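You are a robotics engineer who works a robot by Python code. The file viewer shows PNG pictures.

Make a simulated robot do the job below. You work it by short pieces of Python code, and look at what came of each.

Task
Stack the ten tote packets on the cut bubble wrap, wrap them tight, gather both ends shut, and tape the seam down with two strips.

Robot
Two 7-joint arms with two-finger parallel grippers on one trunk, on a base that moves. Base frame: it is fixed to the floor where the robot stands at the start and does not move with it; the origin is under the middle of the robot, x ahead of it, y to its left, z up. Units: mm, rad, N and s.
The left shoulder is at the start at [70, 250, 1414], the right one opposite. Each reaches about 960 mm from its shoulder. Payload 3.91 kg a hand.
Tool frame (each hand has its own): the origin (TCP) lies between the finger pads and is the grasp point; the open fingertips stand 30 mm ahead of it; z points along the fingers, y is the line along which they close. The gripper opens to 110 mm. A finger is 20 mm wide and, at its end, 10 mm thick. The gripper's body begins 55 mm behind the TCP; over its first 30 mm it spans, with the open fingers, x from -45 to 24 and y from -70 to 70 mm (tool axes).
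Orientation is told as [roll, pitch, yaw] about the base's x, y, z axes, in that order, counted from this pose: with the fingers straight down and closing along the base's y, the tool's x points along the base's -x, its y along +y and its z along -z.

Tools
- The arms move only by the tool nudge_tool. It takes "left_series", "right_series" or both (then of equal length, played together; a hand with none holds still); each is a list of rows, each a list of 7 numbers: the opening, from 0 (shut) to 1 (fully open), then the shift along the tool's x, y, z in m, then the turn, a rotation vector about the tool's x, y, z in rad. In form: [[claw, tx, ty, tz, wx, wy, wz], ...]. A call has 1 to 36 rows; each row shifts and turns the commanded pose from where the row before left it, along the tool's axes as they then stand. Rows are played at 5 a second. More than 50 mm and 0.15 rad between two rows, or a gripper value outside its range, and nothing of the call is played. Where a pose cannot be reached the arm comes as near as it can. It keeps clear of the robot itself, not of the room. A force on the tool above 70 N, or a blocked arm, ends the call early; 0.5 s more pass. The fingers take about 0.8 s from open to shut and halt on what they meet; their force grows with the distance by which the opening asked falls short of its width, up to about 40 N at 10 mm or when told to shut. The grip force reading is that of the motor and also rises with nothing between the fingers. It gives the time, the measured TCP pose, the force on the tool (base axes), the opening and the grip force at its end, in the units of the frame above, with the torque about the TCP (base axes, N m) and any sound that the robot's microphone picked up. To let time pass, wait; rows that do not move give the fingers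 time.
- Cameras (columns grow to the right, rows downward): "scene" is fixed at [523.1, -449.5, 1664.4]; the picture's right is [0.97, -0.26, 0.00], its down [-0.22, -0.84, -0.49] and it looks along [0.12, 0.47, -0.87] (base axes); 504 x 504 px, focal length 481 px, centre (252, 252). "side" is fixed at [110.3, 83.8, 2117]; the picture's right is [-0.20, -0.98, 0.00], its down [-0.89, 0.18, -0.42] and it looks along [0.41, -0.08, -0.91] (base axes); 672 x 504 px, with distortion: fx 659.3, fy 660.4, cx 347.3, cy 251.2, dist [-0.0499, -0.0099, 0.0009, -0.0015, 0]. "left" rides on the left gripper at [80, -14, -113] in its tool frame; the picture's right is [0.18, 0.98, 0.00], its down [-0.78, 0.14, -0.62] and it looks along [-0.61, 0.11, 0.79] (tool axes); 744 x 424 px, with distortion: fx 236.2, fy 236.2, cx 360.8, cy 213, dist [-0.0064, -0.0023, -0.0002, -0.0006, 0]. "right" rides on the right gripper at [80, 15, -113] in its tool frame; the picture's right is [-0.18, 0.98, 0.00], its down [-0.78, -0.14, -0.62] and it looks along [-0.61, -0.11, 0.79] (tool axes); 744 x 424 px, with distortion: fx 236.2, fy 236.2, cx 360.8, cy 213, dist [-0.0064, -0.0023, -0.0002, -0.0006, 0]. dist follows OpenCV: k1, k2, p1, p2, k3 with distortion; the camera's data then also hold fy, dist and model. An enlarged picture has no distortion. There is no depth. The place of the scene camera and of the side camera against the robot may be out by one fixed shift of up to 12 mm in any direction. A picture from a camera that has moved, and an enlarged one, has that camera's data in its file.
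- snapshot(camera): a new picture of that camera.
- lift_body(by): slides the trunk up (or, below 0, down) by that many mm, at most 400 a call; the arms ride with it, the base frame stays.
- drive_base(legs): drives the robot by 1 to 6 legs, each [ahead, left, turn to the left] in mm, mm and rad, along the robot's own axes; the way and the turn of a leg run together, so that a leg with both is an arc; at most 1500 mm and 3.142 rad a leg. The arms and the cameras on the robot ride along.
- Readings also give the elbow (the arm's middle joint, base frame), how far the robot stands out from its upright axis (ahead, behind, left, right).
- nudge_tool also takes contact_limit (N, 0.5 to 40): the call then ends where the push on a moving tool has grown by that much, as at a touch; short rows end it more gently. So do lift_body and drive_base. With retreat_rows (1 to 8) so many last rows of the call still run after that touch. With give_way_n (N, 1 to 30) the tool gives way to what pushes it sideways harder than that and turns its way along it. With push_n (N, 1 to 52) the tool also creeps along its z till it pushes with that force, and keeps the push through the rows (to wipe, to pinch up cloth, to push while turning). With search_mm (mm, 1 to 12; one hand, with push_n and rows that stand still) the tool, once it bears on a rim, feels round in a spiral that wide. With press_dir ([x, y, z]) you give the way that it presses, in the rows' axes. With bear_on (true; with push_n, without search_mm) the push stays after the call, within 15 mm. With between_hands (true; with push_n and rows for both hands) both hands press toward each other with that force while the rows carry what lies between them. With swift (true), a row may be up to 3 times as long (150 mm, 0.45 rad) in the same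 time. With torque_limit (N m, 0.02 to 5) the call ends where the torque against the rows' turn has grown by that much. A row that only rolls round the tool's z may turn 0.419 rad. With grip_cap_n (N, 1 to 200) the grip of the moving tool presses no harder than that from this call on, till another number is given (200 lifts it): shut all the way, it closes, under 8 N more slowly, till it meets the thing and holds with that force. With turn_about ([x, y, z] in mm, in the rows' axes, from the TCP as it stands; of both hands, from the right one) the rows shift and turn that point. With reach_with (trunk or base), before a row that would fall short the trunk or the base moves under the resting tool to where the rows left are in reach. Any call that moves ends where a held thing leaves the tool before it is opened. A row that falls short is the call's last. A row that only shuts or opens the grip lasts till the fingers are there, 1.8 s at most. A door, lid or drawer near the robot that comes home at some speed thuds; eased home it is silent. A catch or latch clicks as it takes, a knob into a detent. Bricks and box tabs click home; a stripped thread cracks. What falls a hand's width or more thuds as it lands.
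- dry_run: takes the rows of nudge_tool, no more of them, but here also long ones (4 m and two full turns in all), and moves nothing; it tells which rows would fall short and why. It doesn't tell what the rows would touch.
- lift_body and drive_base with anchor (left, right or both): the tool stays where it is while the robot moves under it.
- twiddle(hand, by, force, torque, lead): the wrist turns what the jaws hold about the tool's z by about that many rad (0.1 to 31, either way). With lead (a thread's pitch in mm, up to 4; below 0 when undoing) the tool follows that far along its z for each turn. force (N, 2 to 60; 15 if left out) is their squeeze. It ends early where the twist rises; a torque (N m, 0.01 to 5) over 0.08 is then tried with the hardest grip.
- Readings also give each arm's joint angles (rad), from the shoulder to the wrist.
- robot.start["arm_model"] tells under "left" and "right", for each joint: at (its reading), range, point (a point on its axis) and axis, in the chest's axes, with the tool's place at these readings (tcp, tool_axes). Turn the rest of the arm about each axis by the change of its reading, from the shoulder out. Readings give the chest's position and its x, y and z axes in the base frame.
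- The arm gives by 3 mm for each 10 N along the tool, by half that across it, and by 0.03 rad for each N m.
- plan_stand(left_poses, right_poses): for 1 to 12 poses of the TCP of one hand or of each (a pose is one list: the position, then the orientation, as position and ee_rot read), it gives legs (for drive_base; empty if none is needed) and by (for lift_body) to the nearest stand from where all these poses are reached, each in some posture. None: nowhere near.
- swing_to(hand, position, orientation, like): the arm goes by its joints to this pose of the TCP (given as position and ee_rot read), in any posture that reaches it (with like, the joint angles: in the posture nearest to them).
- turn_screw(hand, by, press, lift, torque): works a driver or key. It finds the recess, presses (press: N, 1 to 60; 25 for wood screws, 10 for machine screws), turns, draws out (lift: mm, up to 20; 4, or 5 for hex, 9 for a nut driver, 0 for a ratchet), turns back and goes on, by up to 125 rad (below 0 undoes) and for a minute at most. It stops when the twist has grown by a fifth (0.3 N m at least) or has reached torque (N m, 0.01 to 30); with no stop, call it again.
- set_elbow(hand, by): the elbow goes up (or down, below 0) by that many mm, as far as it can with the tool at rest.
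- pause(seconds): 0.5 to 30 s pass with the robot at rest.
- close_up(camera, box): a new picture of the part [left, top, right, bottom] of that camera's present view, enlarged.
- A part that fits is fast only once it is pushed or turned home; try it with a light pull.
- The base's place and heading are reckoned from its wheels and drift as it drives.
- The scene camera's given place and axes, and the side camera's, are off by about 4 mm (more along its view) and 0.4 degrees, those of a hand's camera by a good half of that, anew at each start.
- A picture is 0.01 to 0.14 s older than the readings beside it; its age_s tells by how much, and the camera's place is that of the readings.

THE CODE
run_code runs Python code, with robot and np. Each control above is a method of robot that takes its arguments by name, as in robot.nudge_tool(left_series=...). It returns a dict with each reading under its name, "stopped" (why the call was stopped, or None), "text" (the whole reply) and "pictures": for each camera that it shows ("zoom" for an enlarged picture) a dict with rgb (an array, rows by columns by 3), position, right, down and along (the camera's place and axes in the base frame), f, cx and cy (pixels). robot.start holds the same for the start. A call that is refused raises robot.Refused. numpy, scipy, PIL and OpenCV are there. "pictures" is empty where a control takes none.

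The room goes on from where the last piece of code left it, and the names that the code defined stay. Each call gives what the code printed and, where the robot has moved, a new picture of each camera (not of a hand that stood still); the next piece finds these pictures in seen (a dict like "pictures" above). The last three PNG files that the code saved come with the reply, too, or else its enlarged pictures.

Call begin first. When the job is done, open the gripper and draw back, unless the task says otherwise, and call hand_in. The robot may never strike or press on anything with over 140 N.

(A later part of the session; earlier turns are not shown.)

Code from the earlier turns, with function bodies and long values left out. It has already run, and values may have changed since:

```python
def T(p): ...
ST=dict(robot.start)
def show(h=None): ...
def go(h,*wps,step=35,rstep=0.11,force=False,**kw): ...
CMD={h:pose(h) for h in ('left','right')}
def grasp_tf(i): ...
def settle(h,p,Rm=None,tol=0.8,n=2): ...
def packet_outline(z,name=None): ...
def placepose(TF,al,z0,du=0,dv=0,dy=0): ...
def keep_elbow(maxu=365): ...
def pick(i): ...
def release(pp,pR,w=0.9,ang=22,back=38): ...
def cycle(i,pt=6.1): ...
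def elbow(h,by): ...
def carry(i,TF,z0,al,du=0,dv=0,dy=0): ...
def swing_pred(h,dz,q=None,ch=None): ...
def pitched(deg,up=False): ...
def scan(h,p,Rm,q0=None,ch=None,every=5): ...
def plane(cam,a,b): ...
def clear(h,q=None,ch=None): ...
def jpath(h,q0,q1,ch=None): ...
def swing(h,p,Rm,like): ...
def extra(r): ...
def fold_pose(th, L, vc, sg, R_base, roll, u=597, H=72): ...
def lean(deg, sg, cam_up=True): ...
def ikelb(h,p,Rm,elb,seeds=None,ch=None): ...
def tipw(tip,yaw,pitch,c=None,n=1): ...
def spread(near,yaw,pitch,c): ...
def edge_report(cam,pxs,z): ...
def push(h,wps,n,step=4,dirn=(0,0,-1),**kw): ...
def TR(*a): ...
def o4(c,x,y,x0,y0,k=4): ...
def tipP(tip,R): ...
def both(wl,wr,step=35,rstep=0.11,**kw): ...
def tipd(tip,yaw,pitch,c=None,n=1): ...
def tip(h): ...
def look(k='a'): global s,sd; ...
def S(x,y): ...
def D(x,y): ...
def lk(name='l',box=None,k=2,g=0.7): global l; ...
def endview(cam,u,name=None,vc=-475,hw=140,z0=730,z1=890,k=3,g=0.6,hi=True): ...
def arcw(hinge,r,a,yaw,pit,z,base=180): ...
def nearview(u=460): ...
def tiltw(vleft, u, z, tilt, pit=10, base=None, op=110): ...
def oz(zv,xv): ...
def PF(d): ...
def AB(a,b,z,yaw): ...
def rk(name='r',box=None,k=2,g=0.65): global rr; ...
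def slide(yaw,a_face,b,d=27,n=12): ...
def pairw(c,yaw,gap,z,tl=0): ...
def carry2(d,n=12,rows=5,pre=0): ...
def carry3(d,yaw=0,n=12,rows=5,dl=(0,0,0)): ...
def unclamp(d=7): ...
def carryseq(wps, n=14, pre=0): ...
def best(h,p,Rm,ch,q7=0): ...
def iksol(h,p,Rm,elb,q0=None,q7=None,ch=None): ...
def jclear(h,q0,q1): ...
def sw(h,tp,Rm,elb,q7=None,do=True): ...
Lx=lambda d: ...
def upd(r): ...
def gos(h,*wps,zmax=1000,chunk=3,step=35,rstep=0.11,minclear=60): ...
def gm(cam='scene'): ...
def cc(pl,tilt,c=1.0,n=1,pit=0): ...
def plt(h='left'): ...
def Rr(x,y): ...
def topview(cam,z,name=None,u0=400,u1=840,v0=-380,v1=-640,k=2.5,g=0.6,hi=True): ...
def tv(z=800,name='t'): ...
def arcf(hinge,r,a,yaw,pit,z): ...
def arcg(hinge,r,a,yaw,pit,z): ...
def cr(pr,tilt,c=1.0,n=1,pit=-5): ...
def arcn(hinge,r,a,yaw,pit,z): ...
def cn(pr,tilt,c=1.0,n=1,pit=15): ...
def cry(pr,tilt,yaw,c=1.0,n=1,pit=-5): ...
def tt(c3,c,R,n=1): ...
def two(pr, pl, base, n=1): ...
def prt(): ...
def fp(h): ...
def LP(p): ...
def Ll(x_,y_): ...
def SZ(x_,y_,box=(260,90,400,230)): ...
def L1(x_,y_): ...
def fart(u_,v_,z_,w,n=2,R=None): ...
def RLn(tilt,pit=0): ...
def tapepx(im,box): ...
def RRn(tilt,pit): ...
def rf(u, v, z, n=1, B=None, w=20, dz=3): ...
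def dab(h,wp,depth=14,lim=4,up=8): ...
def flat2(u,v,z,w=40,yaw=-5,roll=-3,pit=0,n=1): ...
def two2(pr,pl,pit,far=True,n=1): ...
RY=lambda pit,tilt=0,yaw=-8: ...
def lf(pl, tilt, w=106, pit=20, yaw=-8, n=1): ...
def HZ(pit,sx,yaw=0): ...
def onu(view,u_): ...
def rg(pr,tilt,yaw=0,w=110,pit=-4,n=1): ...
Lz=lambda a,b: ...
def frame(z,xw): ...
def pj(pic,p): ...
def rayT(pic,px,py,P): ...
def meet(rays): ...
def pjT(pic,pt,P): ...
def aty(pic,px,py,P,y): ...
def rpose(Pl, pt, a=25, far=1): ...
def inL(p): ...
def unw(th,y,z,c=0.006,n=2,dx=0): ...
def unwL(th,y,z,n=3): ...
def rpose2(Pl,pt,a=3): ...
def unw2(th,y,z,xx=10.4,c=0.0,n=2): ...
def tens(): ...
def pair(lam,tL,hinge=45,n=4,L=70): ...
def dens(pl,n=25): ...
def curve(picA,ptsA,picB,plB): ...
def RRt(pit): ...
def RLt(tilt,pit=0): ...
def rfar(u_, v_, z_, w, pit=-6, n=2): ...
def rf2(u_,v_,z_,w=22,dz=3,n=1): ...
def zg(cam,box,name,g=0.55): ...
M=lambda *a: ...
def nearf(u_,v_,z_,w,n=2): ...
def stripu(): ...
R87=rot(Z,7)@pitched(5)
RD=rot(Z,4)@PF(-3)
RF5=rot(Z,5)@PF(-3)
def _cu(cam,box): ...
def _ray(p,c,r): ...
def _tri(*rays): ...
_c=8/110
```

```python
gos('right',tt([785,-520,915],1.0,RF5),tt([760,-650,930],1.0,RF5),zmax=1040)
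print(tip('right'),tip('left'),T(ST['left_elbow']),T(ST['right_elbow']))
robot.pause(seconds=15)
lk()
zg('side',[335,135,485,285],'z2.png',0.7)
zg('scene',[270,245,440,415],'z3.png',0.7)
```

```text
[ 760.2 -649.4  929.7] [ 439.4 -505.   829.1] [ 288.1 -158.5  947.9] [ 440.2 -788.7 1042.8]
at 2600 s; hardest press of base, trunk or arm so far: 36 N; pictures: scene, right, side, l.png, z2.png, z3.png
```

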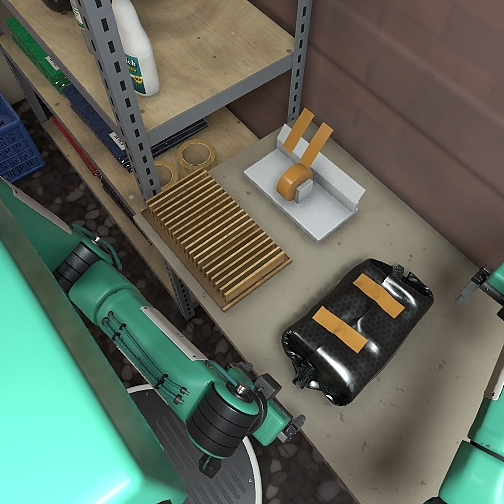

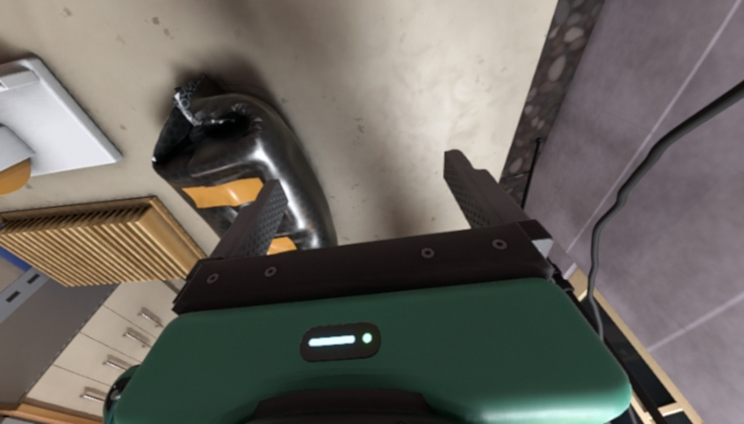

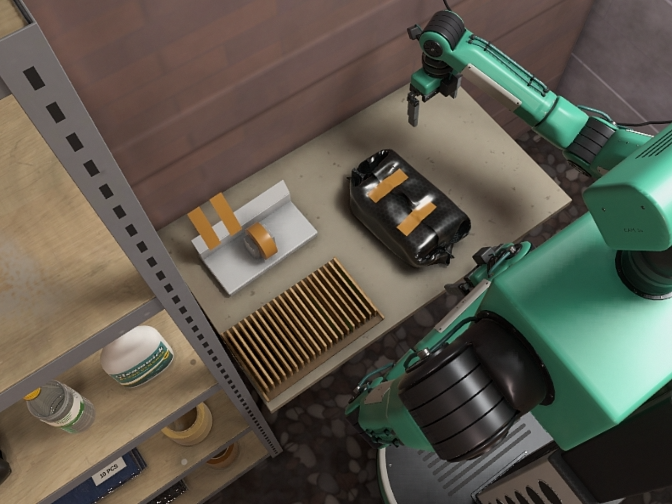

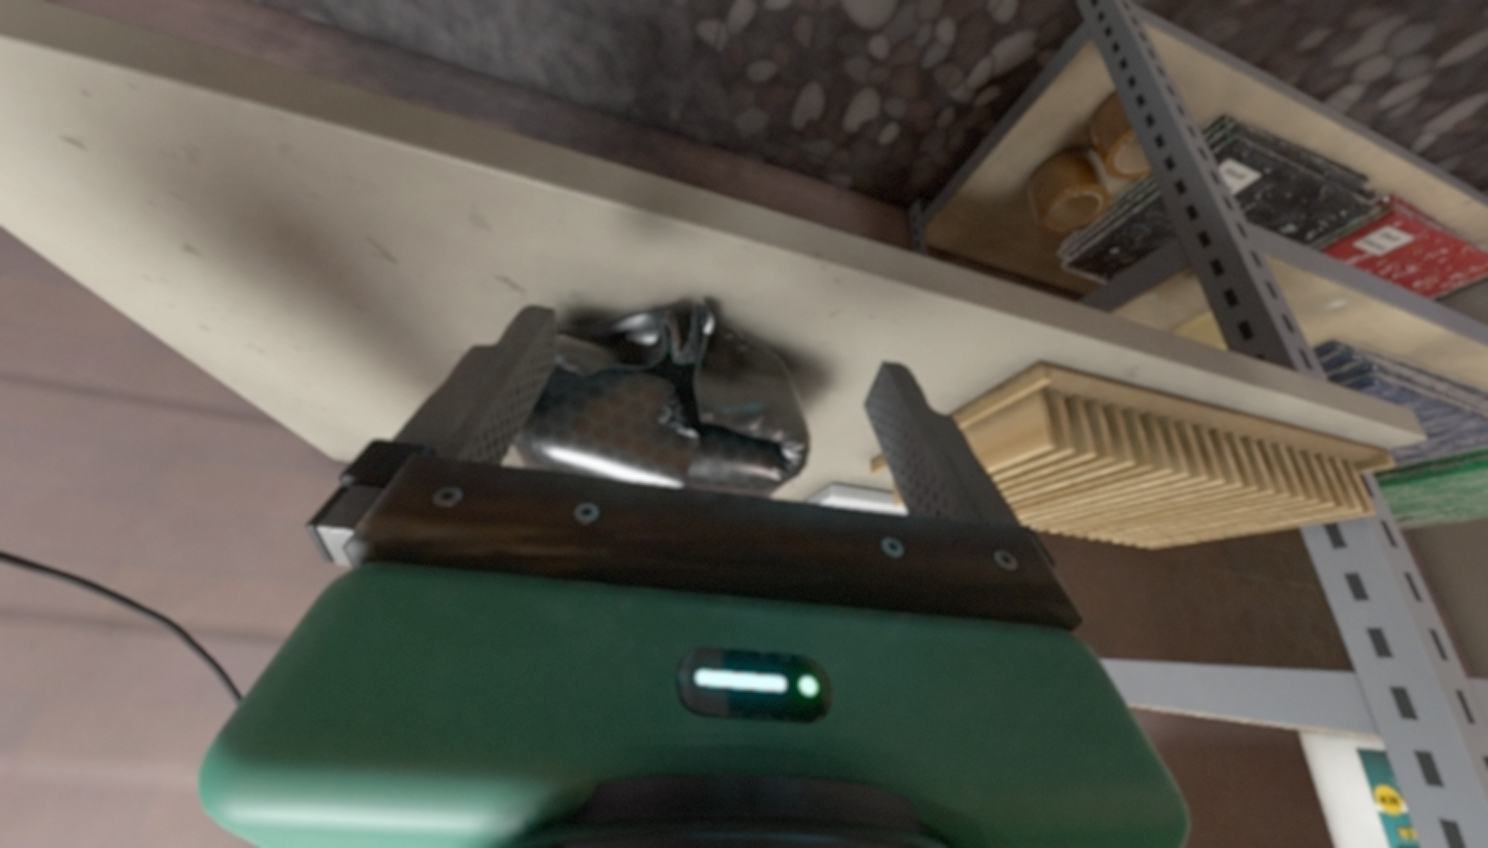

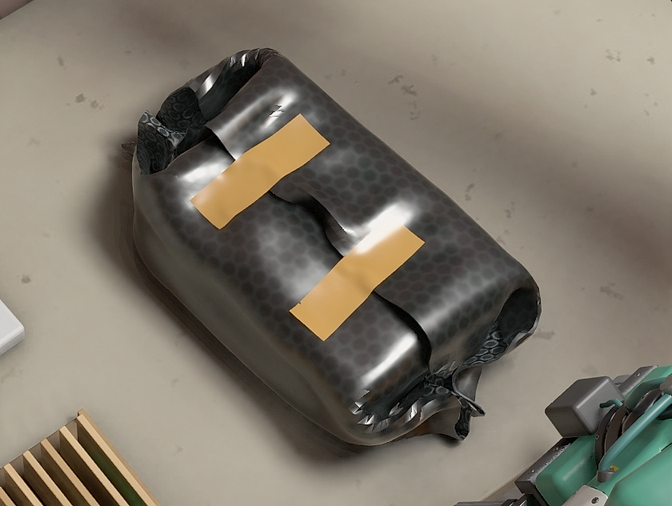

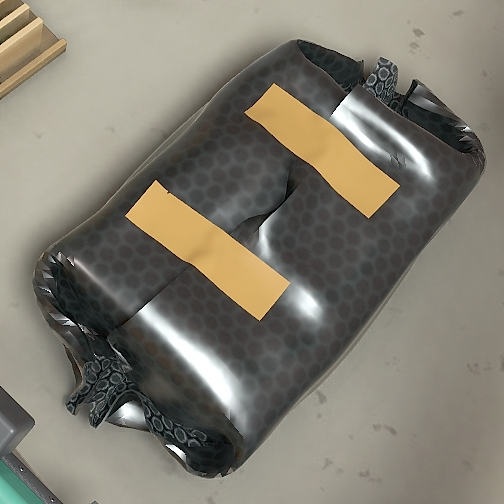

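```python
zg('left',[250,130,420,260],'z1.png',0.55)
zg('right',[135,55,295,195],'z2.png',0.55)
zg('side',[210,250,395,410],'z3.png',0.7)
```

```text
at 2600 s; hardest press of base, trunk or arm so far: 36 N; pictures: z1.png, z2.png, z3.png
```

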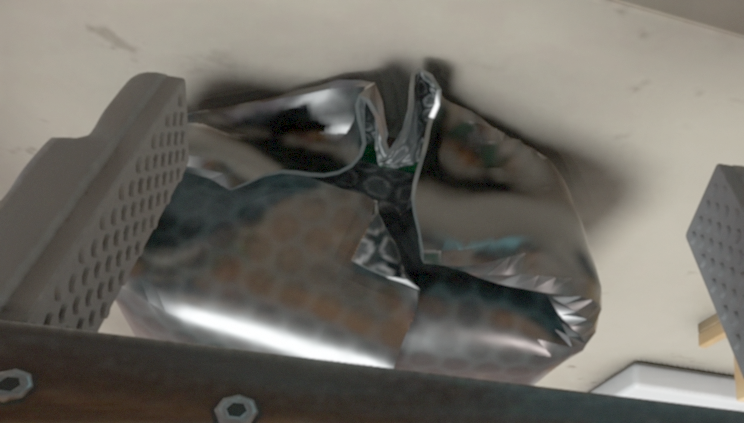

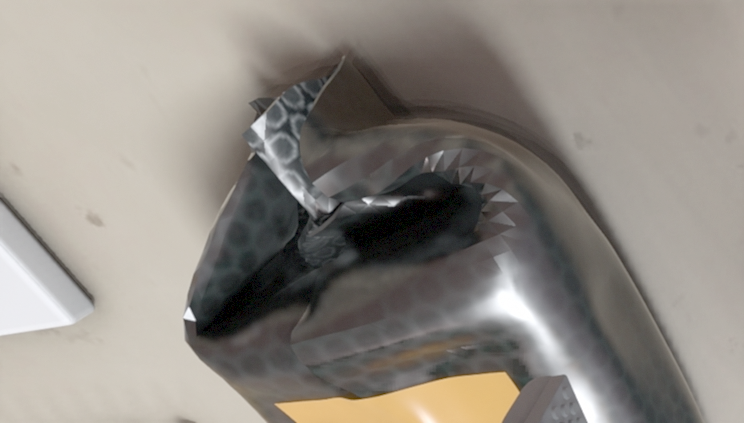

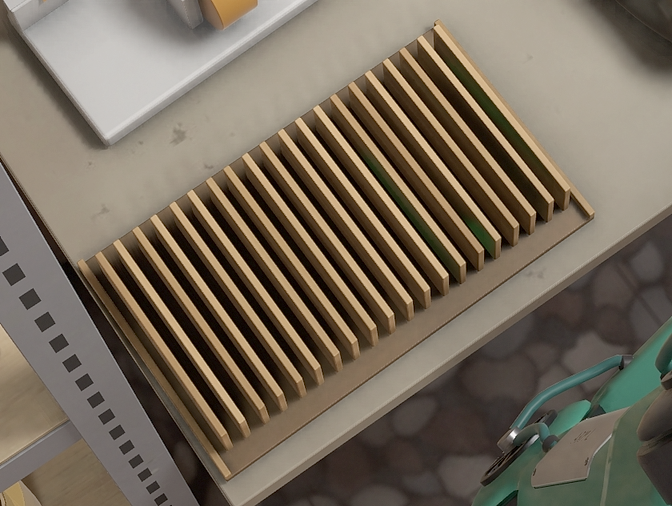

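```python
import inspect
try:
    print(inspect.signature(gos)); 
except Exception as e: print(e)
_RL=CMD['left'][1] if isinstance(CMD['left'],(tuple,list)) else None
print(type(CMD['left']),CMD['left'])
print(np.round(R87,3))
print(np.round(tt([440,-505,830],1.0,R87)[0],1) if isinstance(tt([440,-505,830],1.0,R87),(tuple,list)) else tt([440,-505,830],1.0,R87))
show() if callable(show) and len(inspect.signature(show).parameters)==0 else None
print(ST['left_ee_rot'] if 'left_ee_rot' in ST else [k for k in ST if 'left' in k])
```

```text
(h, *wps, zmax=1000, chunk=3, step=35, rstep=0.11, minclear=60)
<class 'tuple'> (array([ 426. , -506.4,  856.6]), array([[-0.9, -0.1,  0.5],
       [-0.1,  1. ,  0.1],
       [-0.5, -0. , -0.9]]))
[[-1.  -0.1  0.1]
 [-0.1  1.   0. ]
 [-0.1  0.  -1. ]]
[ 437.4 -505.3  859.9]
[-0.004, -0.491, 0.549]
at 2600 s; hardest press of base, trunk or arm so far: 36 N; pictures: none, as the robot has not moved
```

```python
_RL=CMD['left'][1].copy()
gos('left',tt([432,-495,935],1.0,_RL),zmax=975)
print(tip('left'),T(ST['left_elbow']),ST.get('stopped'))
robot.pause(seconds=5)
print({k:ST[k] for k in ST if 'open' in k or 'grip' in k})
look('a')
zg('scene',[270,245,440,415],'z3.png',0.7)
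```

```text
[ 430.6 -495.3  934.2] [ 233.7 -202.9  937.4] None
{'left_grip_force': 0.1, 'right_grip_force': 0.0}
at 2608 s; hardest press of base, trunk or arm so far: 36 N; pictures: scene, left, side, a.png, z3.png
```

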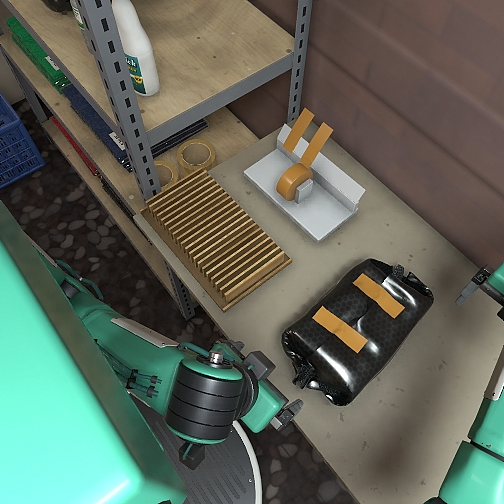

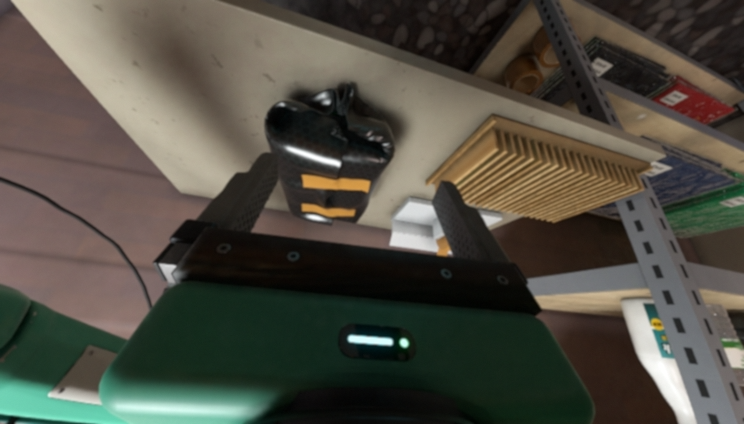

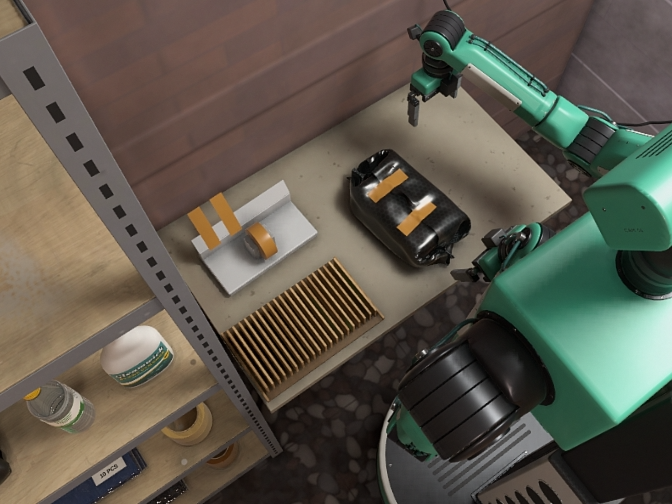

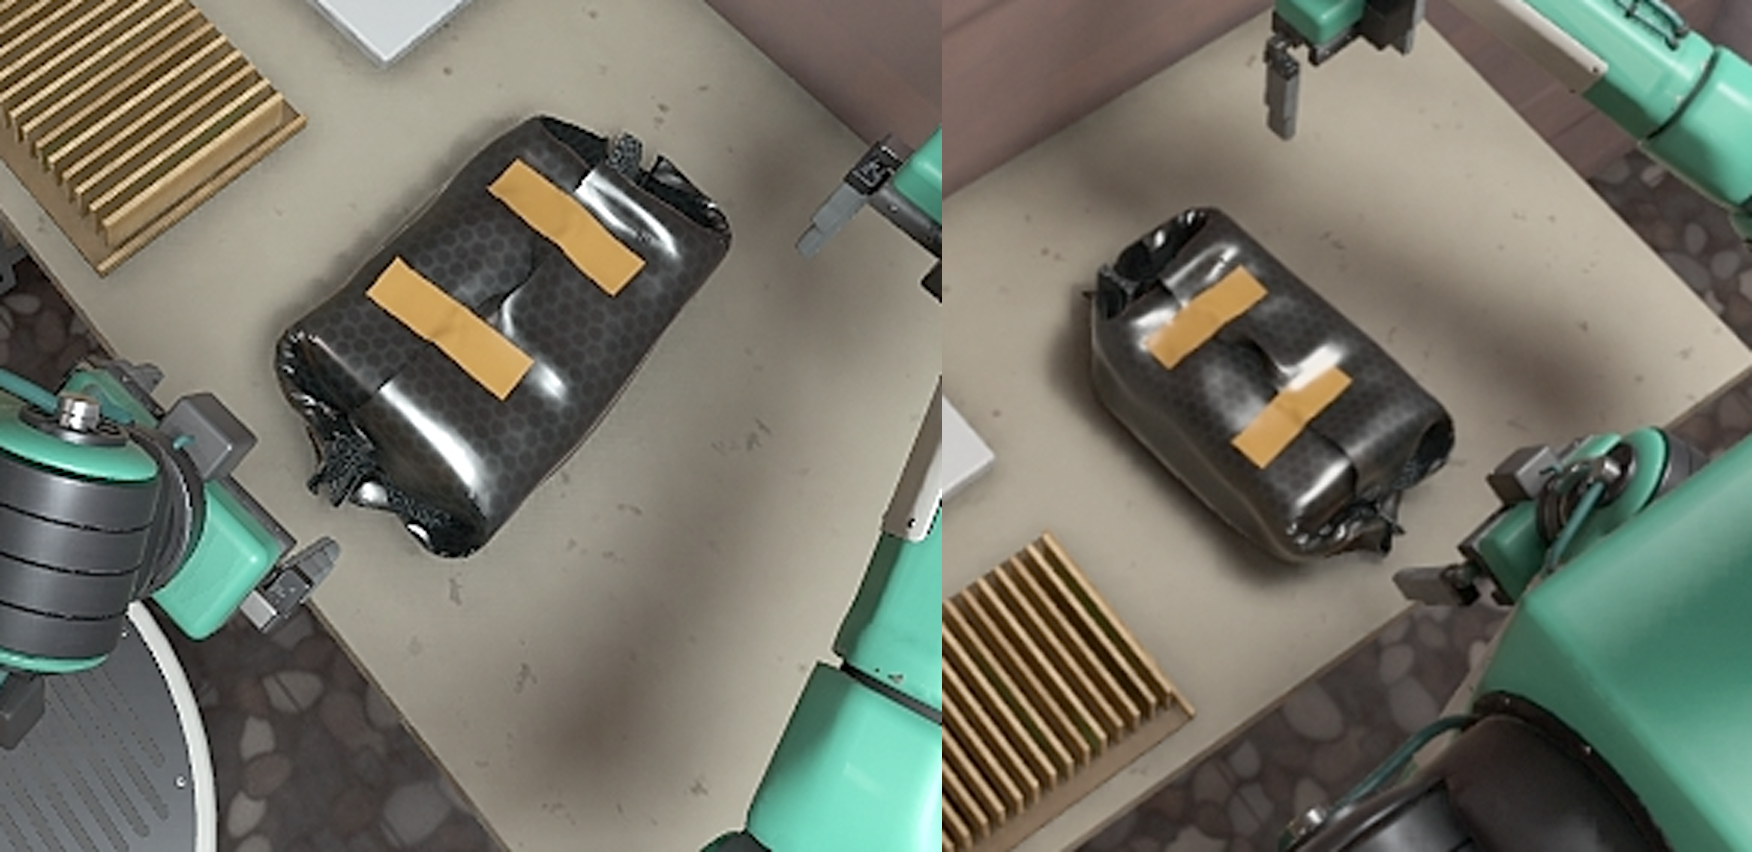

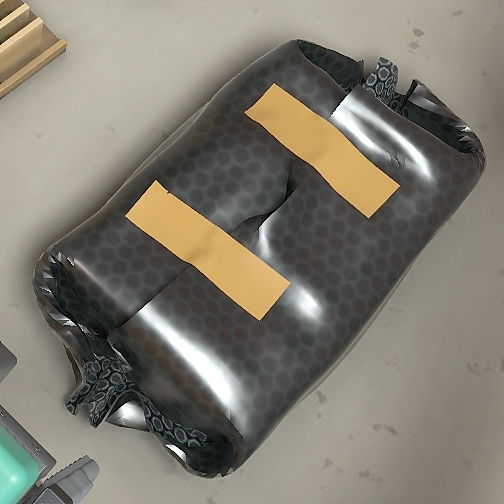

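Request:
hand_in()

```text
Handed in.
```

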